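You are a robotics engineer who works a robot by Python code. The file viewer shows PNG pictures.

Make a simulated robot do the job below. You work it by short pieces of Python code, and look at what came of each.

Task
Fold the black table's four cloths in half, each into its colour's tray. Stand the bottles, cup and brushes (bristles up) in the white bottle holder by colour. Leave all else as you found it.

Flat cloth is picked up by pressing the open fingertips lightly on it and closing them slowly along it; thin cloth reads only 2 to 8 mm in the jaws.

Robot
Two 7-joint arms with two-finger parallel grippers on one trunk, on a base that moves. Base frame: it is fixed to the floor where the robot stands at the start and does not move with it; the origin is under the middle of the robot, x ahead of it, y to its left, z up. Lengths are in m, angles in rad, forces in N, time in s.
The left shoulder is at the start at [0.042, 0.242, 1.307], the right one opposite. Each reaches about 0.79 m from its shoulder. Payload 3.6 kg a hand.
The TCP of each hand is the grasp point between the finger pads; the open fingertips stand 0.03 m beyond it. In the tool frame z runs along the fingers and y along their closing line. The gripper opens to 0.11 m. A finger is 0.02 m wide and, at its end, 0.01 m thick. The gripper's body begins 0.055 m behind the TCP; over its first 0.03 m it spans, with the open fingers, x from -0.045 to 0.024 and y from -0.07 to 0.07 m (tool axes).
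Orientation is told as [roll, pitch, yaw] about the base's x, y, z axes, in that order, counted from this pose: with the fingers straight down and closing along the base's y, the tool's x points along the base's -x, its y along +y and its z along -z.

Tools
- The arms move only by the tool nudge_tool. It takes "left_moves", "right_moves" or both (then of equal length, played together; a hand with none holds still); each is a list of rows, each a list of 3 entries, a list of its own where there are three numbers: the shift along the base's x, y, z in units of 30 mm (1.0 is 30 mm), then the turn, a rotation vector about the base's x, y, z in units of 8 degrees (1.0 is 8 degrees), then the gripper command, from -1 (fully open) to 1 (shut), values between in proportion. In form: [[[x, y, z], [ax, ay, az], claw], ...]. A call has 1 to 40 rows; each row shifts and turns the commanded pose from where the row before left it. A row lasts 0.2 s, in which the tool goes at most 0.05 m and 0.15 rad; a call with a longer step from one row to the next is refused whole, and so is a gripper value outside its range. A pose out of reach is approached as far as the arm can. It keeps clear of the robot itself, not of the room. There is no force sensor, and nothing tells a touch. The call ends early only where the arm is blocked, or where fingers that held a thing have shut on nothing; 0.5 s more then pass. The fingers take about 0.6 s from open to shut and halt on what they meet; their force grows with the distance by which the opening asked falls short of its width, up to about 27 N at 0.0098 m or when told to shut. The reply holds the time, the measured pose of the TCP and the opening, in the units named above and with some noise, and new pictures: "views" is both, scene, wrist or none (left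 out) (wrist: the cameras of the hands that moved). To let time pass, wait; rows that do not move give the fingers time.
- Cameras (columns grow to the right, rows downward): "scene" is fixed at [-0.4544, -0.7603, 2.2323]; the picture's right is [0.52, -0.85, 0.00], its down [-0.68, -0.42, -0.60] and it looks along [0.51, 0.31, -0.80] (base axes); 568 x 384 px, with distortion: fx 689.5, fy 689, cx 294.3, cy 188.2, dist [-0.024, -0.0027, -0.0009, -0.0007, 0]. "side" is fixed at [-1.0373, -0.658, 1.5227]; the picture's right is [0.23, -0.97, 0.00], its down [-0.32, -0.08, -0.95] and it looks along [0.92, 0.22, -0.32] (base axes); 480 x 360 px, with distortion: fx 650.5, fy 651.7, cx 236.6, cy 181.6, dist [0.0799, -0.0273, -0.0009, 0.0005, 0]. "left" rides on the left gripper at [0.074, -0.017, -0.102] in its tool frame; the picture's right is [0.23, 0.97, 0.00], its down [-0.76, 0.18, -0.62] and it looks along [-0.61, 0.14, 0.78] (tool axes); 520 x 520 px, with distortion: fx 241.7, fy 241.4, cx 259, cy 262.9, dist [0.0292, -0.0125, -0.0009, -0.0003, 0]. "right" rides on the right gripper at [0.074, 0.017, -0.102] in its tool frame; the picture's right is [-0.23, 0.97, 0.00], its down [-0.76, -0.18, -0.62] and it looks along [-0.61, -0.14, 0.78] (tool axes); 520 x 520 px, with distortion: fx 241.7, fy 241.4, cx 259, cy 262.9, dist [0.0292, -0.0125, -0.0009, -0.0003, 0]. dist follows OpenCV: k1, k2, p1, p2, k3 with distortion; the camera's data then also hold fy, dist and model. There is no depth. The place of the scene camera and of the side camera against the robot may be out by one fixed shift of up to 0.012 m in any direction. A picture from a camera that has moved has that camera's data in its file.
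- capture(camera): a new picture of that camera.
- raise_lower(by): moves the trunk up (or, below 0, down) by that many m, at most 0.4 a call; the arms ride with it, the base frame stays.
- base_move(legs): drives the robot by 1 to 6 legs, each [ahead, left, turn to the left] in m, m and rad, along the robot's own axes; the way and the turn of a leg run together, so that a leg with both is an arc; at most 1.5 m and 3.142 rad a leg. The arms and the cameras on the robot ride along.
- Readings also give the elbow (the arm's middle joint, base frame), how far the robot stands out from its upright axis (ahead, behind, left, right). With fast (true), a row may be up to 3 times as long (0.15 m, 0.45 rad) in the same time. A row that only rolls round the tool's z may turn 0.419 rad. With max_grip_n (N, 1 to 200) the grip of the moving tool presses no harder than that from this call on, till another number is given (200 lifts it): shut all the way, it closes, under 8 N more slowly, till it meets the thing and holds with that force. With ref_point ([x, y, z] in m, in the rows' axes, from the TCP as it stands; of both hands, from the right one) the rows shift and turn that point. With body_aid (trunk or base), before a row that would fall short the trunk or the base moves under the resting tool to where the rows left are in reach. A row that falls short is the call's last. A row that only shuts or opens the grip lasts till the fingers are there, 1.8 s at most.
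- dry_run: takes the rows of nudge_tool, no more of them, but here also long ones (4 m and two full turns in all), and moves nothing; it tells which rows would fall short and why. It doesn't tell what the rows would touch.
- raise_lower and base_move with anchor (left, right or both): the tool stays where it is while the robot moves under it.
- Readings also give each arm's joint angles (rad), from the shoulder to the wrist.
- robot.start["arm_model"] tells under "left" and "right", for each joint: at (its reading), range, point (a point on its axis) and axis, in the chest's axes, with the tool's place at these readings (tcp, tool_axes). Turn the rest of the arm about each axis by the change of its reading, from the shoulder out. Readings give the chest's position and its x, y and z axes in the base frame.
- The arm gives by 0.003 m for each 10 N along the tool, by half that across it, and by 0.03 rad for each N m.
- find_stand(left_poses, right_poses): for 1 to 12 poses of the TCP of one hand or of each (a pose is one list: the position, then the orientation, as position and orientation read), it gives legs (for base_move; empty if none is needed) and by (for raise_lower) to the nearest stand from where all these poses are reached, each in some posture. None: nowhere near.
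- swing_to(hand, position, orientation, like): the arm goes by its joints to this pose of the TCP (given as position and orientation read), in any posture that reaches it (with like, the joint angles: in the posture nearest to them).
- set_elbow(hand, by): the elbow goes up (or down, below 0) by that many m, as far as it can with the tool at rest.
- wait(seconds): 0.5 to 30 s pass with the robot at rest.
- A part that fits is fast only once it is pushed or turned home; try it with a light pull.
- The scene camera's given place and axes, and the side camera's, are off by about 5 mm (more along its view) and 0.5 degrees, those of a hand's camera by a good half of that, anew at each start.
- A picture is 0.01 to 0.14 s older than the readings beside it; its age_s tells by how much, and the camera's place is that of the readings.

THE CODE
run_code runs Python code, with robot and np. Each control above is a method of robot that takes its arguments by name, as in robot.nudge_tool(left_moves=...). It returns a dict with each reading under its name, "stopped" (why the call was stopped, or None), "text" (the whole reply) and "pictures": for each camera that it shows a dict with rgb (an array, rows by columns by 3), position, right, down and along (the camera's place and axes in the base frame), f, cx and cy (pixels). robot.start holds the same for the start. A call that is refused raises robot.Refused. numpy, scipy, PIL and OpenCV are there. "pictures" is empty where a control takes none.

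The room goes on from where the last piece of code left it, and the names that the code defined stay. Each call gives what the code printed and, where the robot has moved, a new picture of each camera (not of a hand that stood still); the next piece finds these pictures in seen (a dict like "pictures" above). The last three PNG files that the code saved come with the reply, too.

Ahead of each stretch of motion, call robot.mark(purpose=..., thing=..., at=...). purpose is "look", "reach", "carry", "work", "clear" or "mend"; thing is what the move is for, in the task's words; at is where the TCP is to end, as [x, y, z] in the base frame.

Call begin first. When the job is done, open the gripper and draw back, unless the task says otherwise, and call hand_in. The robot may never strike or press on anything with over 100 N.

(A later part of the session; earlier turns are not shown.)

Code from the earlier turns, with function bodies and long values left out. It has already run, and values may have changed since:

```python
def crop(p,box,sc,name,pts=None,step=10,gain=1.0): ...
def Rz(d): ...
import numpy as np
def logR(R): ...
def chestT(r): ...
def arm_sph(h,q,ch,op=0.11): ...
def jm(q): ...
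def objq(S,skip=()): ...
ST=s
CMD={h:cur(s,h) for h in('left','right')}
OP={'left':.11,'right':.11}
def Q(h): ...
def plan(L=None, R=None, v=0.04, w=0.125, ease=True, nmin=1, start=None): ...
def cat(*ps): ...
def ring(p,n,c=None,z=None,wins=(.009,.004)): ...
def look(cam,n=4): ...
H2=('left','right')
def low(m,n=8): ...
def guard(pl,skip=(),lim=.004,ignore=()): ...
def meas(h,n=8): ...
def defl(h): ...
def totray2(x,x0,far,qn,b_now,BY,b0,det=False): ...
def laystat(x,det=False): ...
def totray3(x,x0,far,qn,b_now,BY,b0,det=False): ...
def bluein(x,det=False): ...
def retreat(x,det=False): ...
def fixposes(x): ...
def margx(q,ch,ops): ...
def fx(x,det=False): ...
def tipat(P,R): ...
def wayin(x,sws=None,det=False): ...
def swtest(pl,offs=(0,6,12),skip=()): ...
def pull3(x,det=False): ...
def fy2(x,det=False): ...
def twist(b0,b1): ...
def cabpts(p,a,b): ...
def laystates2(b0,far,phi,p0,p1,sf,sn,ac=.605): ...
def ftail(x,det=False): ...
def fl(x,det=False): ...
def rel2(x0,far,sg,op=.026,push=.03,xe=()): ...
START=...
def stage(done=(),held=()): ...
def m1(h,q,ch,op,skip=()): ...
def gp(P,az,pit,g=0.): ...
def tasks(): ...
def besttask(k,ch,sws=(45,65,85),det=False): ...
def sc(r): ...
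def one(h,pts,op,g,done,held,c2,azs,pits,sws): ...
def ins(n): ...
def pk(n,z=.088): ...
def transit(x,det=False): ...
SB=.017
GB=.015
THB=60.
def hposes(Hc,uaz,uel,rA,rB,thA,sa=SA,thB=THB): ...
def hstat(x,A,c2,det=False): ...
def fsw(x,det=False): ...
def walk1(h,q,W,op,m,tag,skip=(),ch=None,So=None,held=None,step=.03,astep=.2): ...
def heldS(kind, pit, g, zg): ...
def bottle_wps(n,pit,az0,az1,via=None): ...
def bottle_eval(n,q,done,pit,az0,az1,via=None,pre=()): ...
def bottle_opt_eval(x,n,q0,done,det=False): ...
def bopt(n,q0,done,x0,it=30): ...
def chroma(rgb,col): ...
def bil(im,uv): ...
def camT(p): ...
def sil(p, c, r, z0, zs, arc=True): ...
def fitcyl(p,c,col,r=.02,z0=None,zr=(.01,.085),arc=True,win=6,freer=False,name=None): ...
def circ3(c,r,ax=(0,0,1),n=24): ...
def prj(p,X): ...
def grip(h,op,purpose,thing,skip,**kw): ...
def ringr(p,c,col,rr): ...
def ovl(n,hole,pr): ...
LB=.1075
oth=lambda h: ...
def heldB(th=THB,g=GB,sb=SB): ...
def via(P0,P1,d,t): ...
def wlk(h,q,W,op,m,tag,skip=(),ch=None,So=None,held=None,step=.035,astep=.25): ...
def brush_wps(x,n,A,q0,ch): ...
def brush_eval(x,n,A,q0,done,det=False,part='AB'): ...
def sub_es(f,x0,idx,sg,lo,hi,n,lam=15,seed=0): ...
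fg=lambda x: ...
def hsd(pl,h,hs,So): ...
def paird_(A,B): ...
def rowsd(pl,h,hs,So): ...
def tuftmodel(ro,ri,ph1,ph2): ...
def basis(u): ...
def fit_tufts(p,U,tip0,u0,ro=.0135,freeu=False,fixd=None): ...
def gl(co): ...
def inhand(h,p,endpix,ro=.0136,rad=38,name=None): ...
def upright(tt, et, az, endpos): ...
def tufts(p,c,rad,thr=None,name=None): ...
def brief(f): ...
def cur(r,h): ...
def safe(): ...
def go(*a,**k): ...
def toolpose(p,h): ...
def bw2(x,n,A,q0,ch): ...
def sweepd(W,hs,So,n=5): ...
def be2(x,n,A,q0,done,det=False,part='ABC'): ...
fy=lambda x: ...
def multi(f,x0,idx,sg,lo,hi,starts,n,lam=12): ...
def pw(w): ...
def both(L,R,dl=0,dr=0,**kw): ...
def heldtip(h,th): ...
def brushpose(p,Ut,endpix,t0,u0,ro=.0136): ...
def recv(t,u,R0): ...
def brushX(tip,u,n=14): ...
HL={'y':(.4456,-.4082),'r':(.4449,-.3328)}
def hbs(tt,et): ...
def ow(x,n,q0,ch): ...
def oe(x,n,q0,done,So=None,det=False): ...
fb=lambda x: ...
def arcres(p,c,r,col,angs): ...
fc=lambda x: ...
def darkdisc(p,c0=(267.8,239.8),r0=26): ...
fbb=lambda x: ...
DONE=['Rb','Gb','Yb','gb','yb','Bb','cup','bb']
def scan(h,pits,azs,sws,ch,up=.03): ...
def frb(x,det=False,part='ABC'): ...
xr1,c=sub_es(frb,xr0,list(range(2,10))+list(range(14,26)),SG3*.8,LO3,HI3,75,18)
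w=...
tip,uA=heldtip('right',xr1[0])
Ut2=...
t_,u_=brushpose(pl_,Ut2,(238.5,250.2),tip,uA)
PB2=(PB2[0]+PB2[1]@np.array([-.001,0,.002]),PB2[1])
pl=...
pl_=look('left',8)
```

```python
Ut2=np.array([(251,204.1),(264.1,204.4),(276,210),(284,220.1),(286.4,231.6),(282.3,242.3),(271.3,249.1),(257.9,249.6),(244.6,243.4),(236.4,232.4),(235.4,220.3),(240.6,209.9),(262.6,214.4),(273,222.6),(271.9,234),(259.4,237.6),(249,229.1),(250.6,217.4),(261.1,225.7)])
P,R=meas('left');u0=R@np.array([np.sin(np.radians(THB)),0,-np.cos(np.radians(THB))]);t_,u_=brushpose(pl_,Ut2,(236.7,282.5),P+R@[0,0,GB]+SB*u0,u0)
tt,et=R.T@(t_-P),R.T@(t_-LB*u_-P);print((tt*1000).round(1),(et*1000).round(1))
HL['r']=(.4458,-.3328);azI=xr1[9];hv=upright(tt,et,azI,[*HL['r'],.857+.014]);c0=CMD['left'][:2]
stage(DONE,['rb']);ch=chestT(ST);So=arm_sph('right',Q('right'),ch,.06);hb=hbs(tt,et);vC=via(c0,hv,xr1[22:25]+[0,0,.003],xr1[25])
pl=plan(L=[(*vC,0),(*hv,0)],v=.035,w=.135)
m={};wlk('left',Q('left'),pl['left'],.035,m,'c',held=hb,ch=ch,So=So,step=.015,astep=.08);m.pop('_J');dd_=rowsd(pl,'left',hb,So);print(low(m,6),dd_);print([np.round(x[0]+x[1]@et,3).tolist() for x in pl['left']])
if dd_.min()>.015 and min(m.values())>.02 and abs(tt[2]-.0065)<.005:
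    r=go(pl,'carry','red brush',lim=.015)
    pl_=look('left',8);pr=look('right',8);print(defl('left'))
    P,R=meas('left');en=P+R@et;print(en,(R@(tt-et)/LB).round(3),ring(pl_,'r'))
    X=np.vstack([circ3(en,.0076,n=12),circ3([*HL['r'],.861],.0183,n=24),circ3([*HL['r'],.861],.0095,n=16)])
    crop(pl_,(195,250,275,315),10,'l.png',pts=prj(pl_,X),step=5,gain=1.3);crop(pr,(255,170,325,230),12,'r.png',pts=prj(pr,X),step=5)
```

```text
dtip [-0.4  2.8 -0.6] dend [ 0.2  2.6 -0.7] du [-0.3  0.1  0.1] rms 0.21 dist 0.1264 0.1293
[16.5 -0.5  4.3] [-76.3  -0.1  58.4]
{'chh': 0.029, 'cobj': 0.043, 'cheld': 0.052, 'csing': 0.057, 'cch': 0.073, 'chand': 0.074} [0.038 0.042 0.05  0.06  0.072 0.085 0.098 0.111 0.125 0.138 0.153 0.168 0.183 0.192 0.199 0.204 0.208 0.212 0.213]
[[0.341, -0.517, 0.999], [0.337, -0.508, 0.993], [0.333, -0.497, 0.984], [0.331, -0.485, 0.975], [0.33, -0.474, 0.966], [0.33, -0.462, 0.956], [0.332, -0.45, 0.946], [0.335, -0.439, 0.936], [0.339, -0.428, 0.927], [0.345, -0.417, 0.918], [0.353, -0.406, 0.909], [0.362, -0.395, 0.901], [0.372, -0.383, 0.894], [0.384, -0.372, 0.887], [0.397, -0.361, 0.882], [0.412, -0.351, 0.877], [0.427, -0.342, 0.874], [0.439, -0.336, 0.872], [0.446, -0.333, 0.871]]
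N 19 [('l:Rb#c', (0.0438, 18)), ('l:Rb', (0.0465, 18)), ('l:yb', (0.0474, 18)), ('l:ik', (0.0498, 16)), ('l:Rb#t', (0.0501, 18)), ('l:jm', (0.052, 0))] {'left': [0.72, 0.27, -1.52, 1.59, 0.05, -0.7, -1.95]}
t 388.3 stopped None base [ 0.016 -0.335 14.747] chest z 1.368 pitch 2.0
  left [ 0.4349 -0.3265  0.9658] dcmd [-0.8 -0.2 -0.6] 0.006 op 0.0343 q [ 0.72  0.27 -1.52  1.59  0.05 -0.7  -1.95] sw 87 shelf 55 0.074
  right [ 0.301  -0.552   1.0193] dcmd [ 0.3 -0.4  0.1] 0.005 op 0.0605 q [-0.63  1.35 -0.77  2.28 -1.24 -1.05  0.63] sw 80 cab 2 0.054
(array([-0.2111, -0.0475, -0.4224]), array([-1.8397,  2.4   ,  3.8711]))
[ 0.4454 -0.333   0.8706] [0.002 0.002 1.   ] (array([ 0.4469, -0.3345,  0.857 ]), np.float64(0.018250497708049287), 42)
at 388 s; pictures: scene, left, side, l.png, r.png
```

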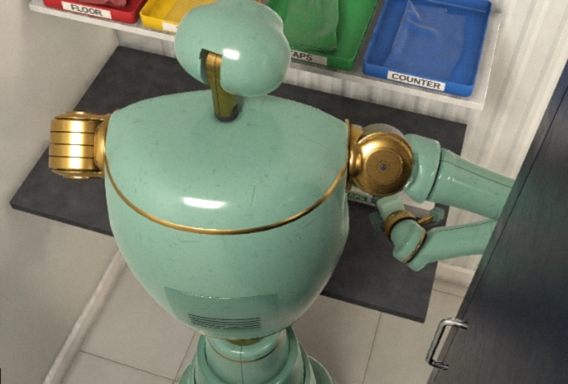

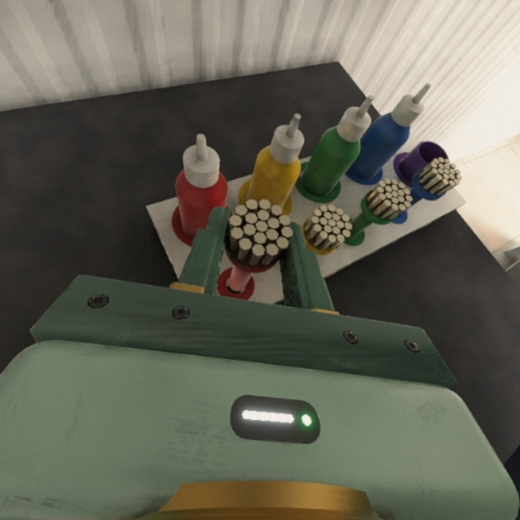

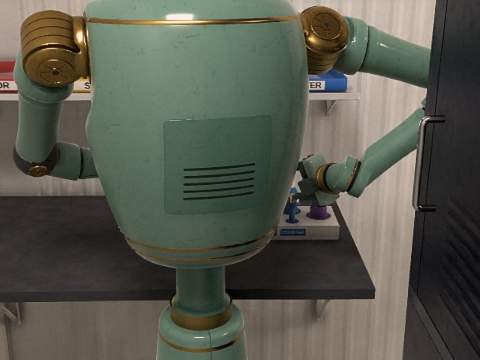

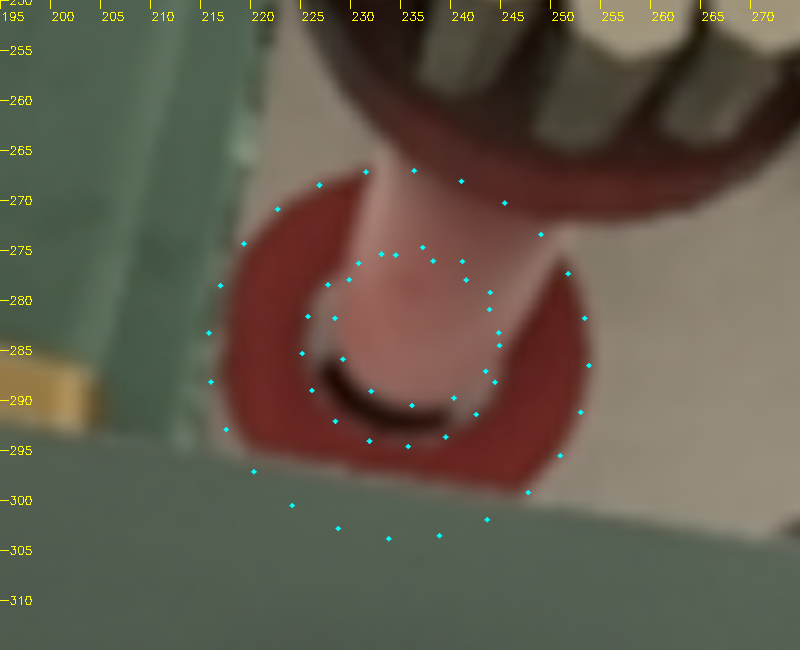

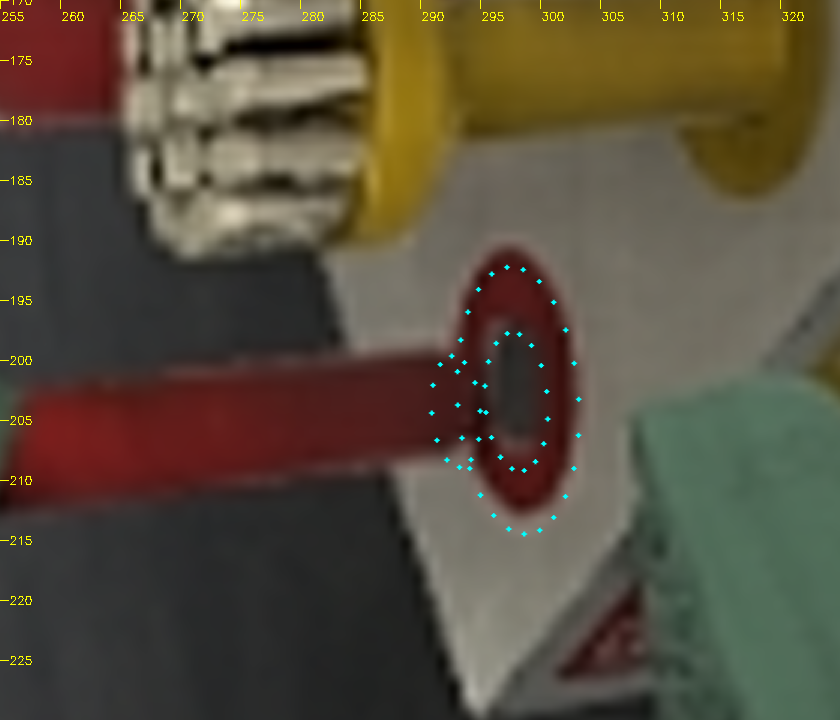

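```python
p0,R0_=CMD['left'][:2];cor=np.array([.0006,-.0008,0]);dz=.8278-en[2]
pl=plan(L=[(p0+cor+[0,0,-.003],R0_,0),(p0+cor+[0,0,dz],R0_,0)],v=.011)
r=go(pl,'carry','red brush',lim=.012)
pl_=look('left',6);pr=look('right',6);print(defl('left'))
crop(pl_,(200,180,320,310),5,'l.png',step=5,gain=1.3);crop(pr,(215,100,345,230),6,'r.png')
DONE=list(START);stage(DONE);p,R=CMD['left'][:2];d1=Rz(azI)@[1,0,0]
pl=cat({'left':[(p,R,.05)]*2},plan(L=[(p-.04*d1+[0,0,.035],R,.052),(p-.11*d1+[-.01,.01,.10],R,.08)],v=.035,start={'left':(p,R,.05)}))
print([np.round(x[0],3).tolist() for x in pl['left']]);guard(pl,skip=('rb',))
```

```text
N 6 [('l:Rb', (0.0345, 4)), ('l:yb', (0.0406, 5)), ('l:Rb#c', (0.0415, 1)), ('l:holder', (0.044, 5)), ('l:Rb#t', (0.0495, 0)), ('l:ik', (0.0499, 4))] {'left': [0.65, 0.22, -1.51, 1.43, -0.11, -0.56, -1.93]}
t 389.9 stopped None base [ 0.016 -0.335 14.747] chest z 1.368 pitch 2.0
  left [ 0.4356 -0.3268  0.9229] dcmd [-0.6  0.3 -0.7] 0.008 op 0.0343 q [ 0.65  0.22 -1.51  1.43 -0.1  -0.56 -1.92] sw 86 holder 11 0.044
  right [ 0.301  -0.5521  1.0193] dcmd [ 0.3 -0.5  0.1] 0.005 op 0.0605 q [-0.63  1.35 -0.77  2.28 -1.24 -1.05  0.63] sw 80 cab 2 0.054
(array([-0.096 ,  0.4143, -0.3476]), array([-2.8177,  3.4131,  5.6578]))
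[[0.436, -0.327, 0.924], [0.436, -0.327, 0.924], [0.429, -0.322, 0.932], [0.415, -0.312, 0.947], [0.396, -0.299, 0.966], [0.378, -0.285, 0.985], [0.359, -0.271, 1.003], [0.344, -0.26, 1.017], [0.336, -0.254, 1.024]]
N 9 [('l:yb', (0.0212, 1)), ('l:Rb', (0.0245, 0)), ('l:Rb#c', (0.0315, 0)), ('l:yb#t', (0.0331, 1)), ('l:jm', (0.0362, 8)), ('l:Rb#t', (0.0395, 0))] {'left': [0.64, 0.64, -1.51, 2.15, 0.08, -0.91, -1.92]}
at 390 s; pictures: scene, left, side, l.png, r.png
```

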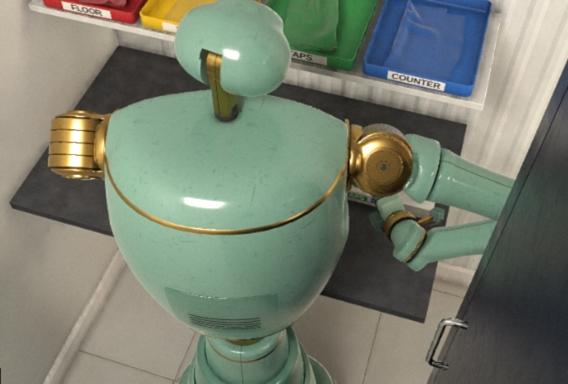

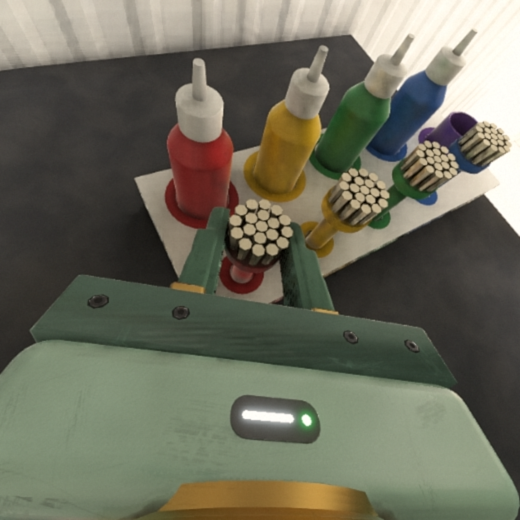

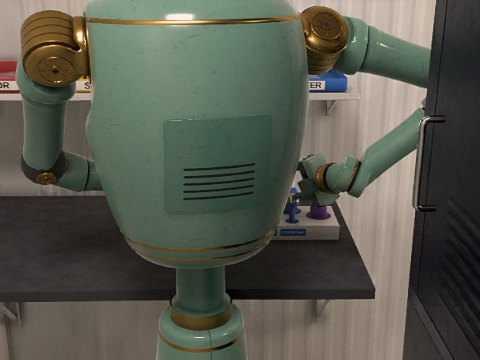

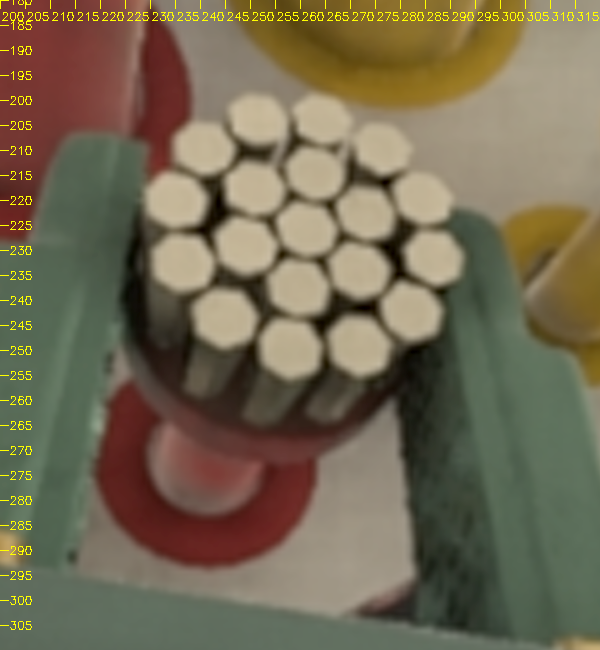

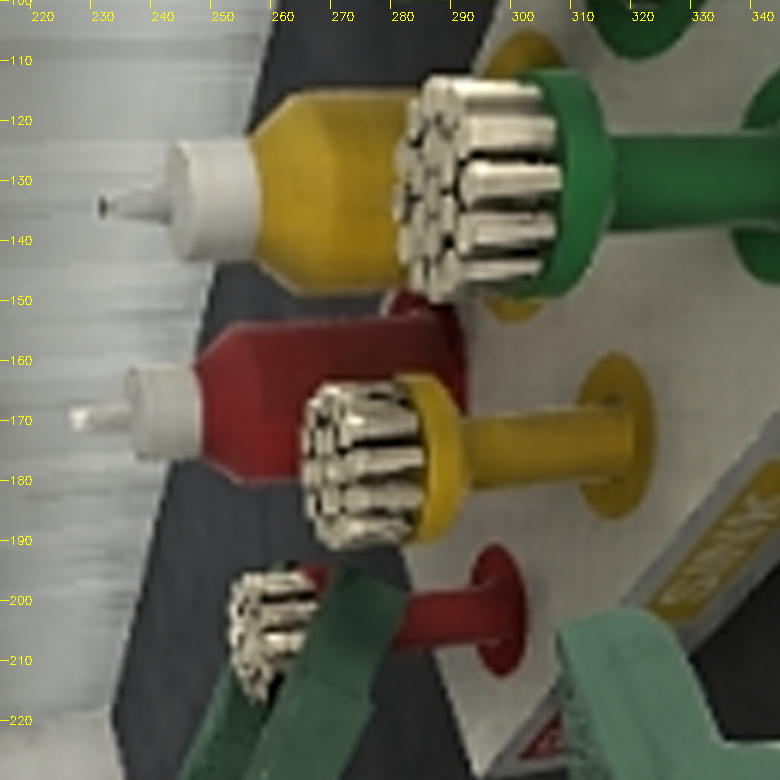

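```python
r=go(pl,'clear','red brush',skip=('rb',),lim=.012)
pl_=look('left',8);pr=look('right',8);ps=look('scene',8)
crop(pl_,(150,30,470,270),3.4,'l.png',step=0,gain=1.2);crop(pr,(200,0,500,240),3.4,'r.png',step=0);crop(ps,(30,0,510,130),2.6,'s.png',step=0)
ch=chestT(ST);print({h:round(float(objq(arm_sph(h,Q(h),ch,OP[h])).min()),3) for h in H2})
```

```text
N 9 [('l:yb', (0.0212, 1)), ('l:Rb', (0.0245, 0)), ('l:Rb#c', (0.0315, 0)), ('l:yb#t', (0.0331, 1)), ('l:jm', (0.0362, 8)), ('l:Rb#t', (0.0395, 0))] {'left': [0.64, 0.64, -1.51, 2.15, 0.08, -0.91, -1.92]}
t 392.3 stopped None base [ 0.016 -0.335 14.747] chest z 1.369 pitch 1.9
  left [ 0.3348 -0.2539  1.0242] dcmd [-1.3  0.3  0.6] 0.006 op 0.0796 q [ 0.63  0.64 -1.5   2.16  0.09 -0.92 -1.93] sw 86 shelf 55 0.130
  right [ 0.301  -0.552   1.0193] dcmd [ 0.2 -0.4  0.1] 0.003 op 0.0605 q [-0.63  1.35 -0.77  2.28 -1.24 -1.04  0.63] sw 80 cab 2 0.053
{'left': 0.128, 'right': 0.117}
at 392 s; pictures: scene, left, side, l.png, r.png, s.png
```

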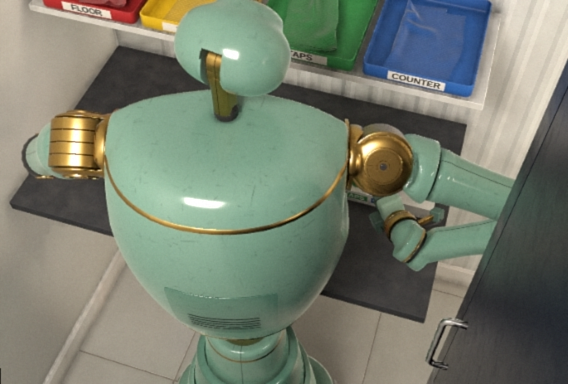

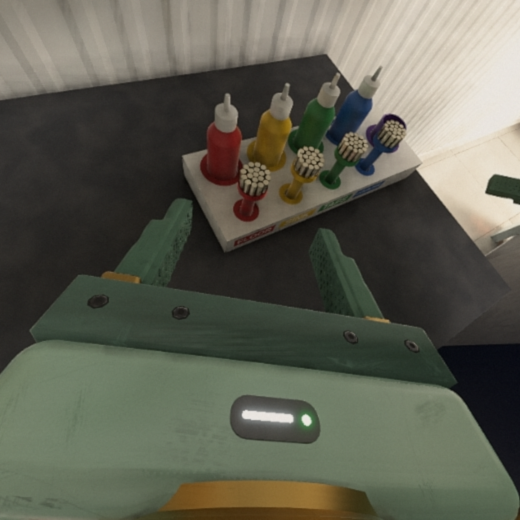

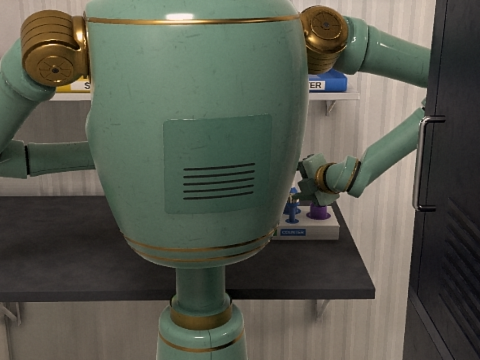

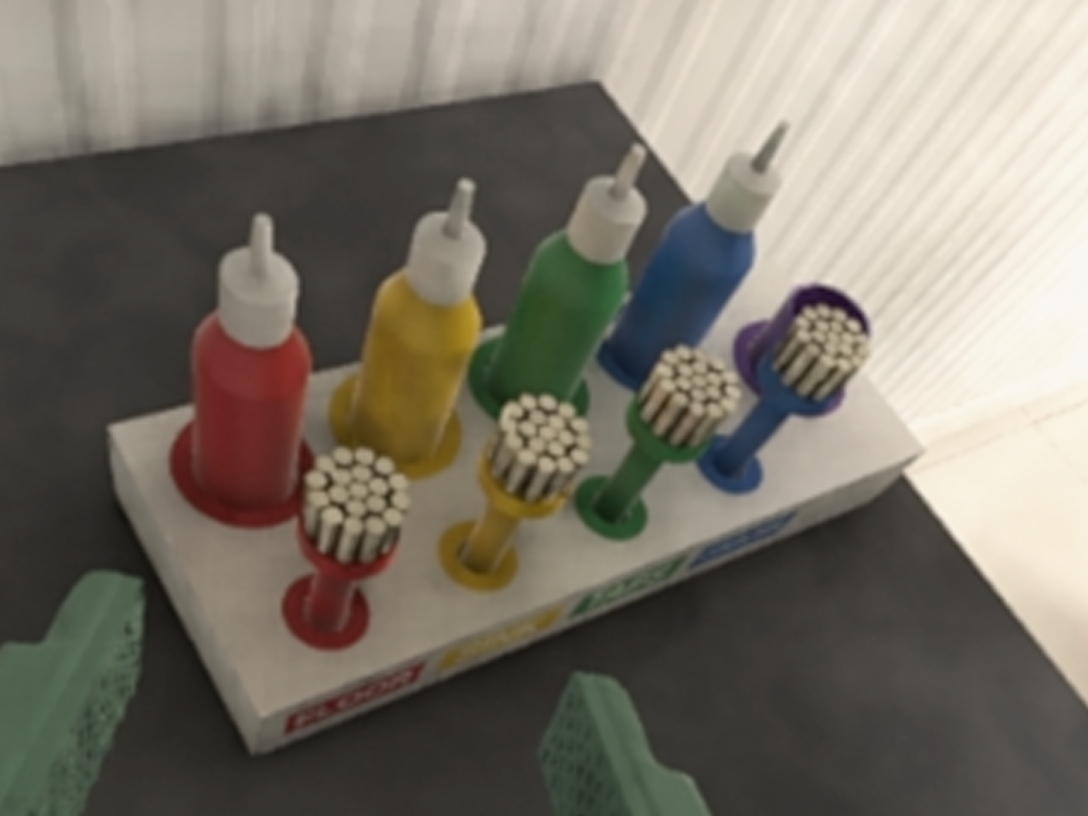

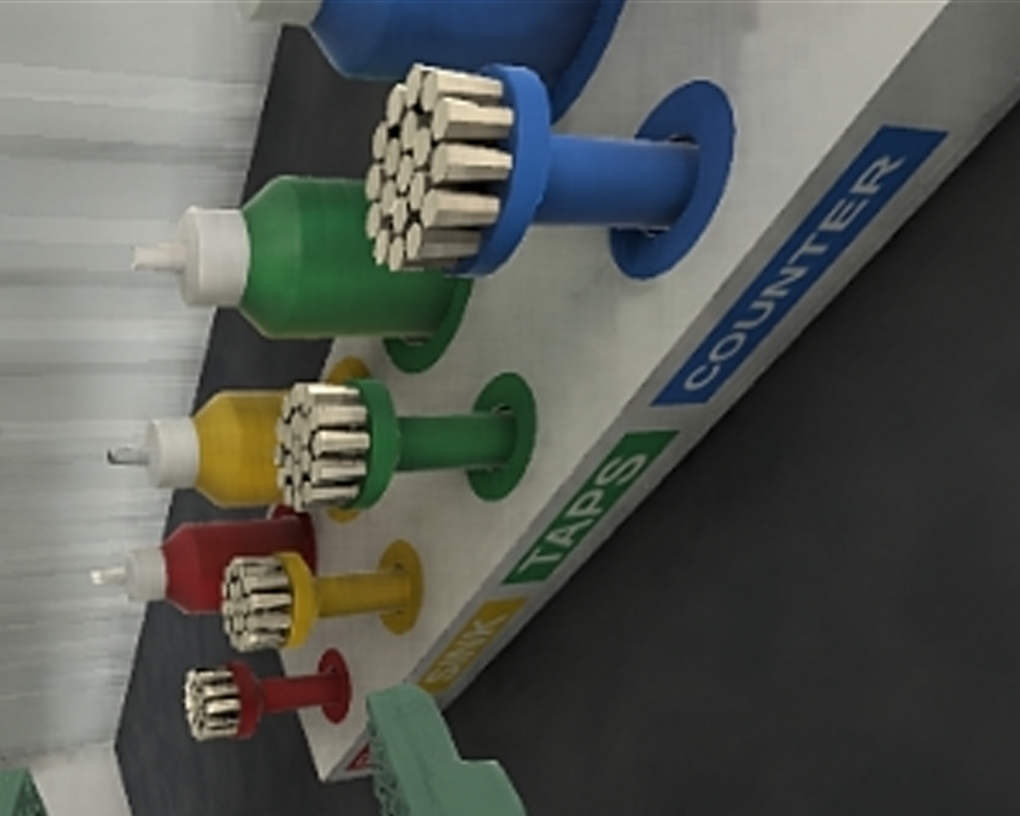

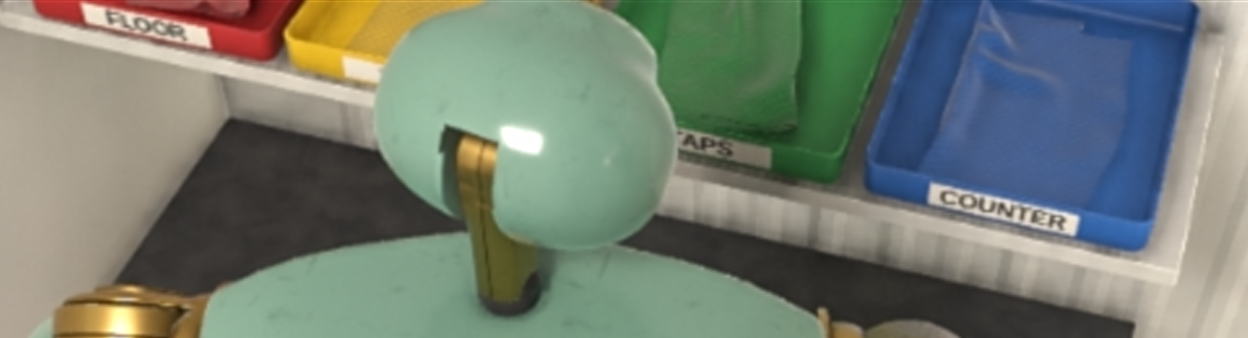

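Request:
hand_in()

```text
Handed in.
```

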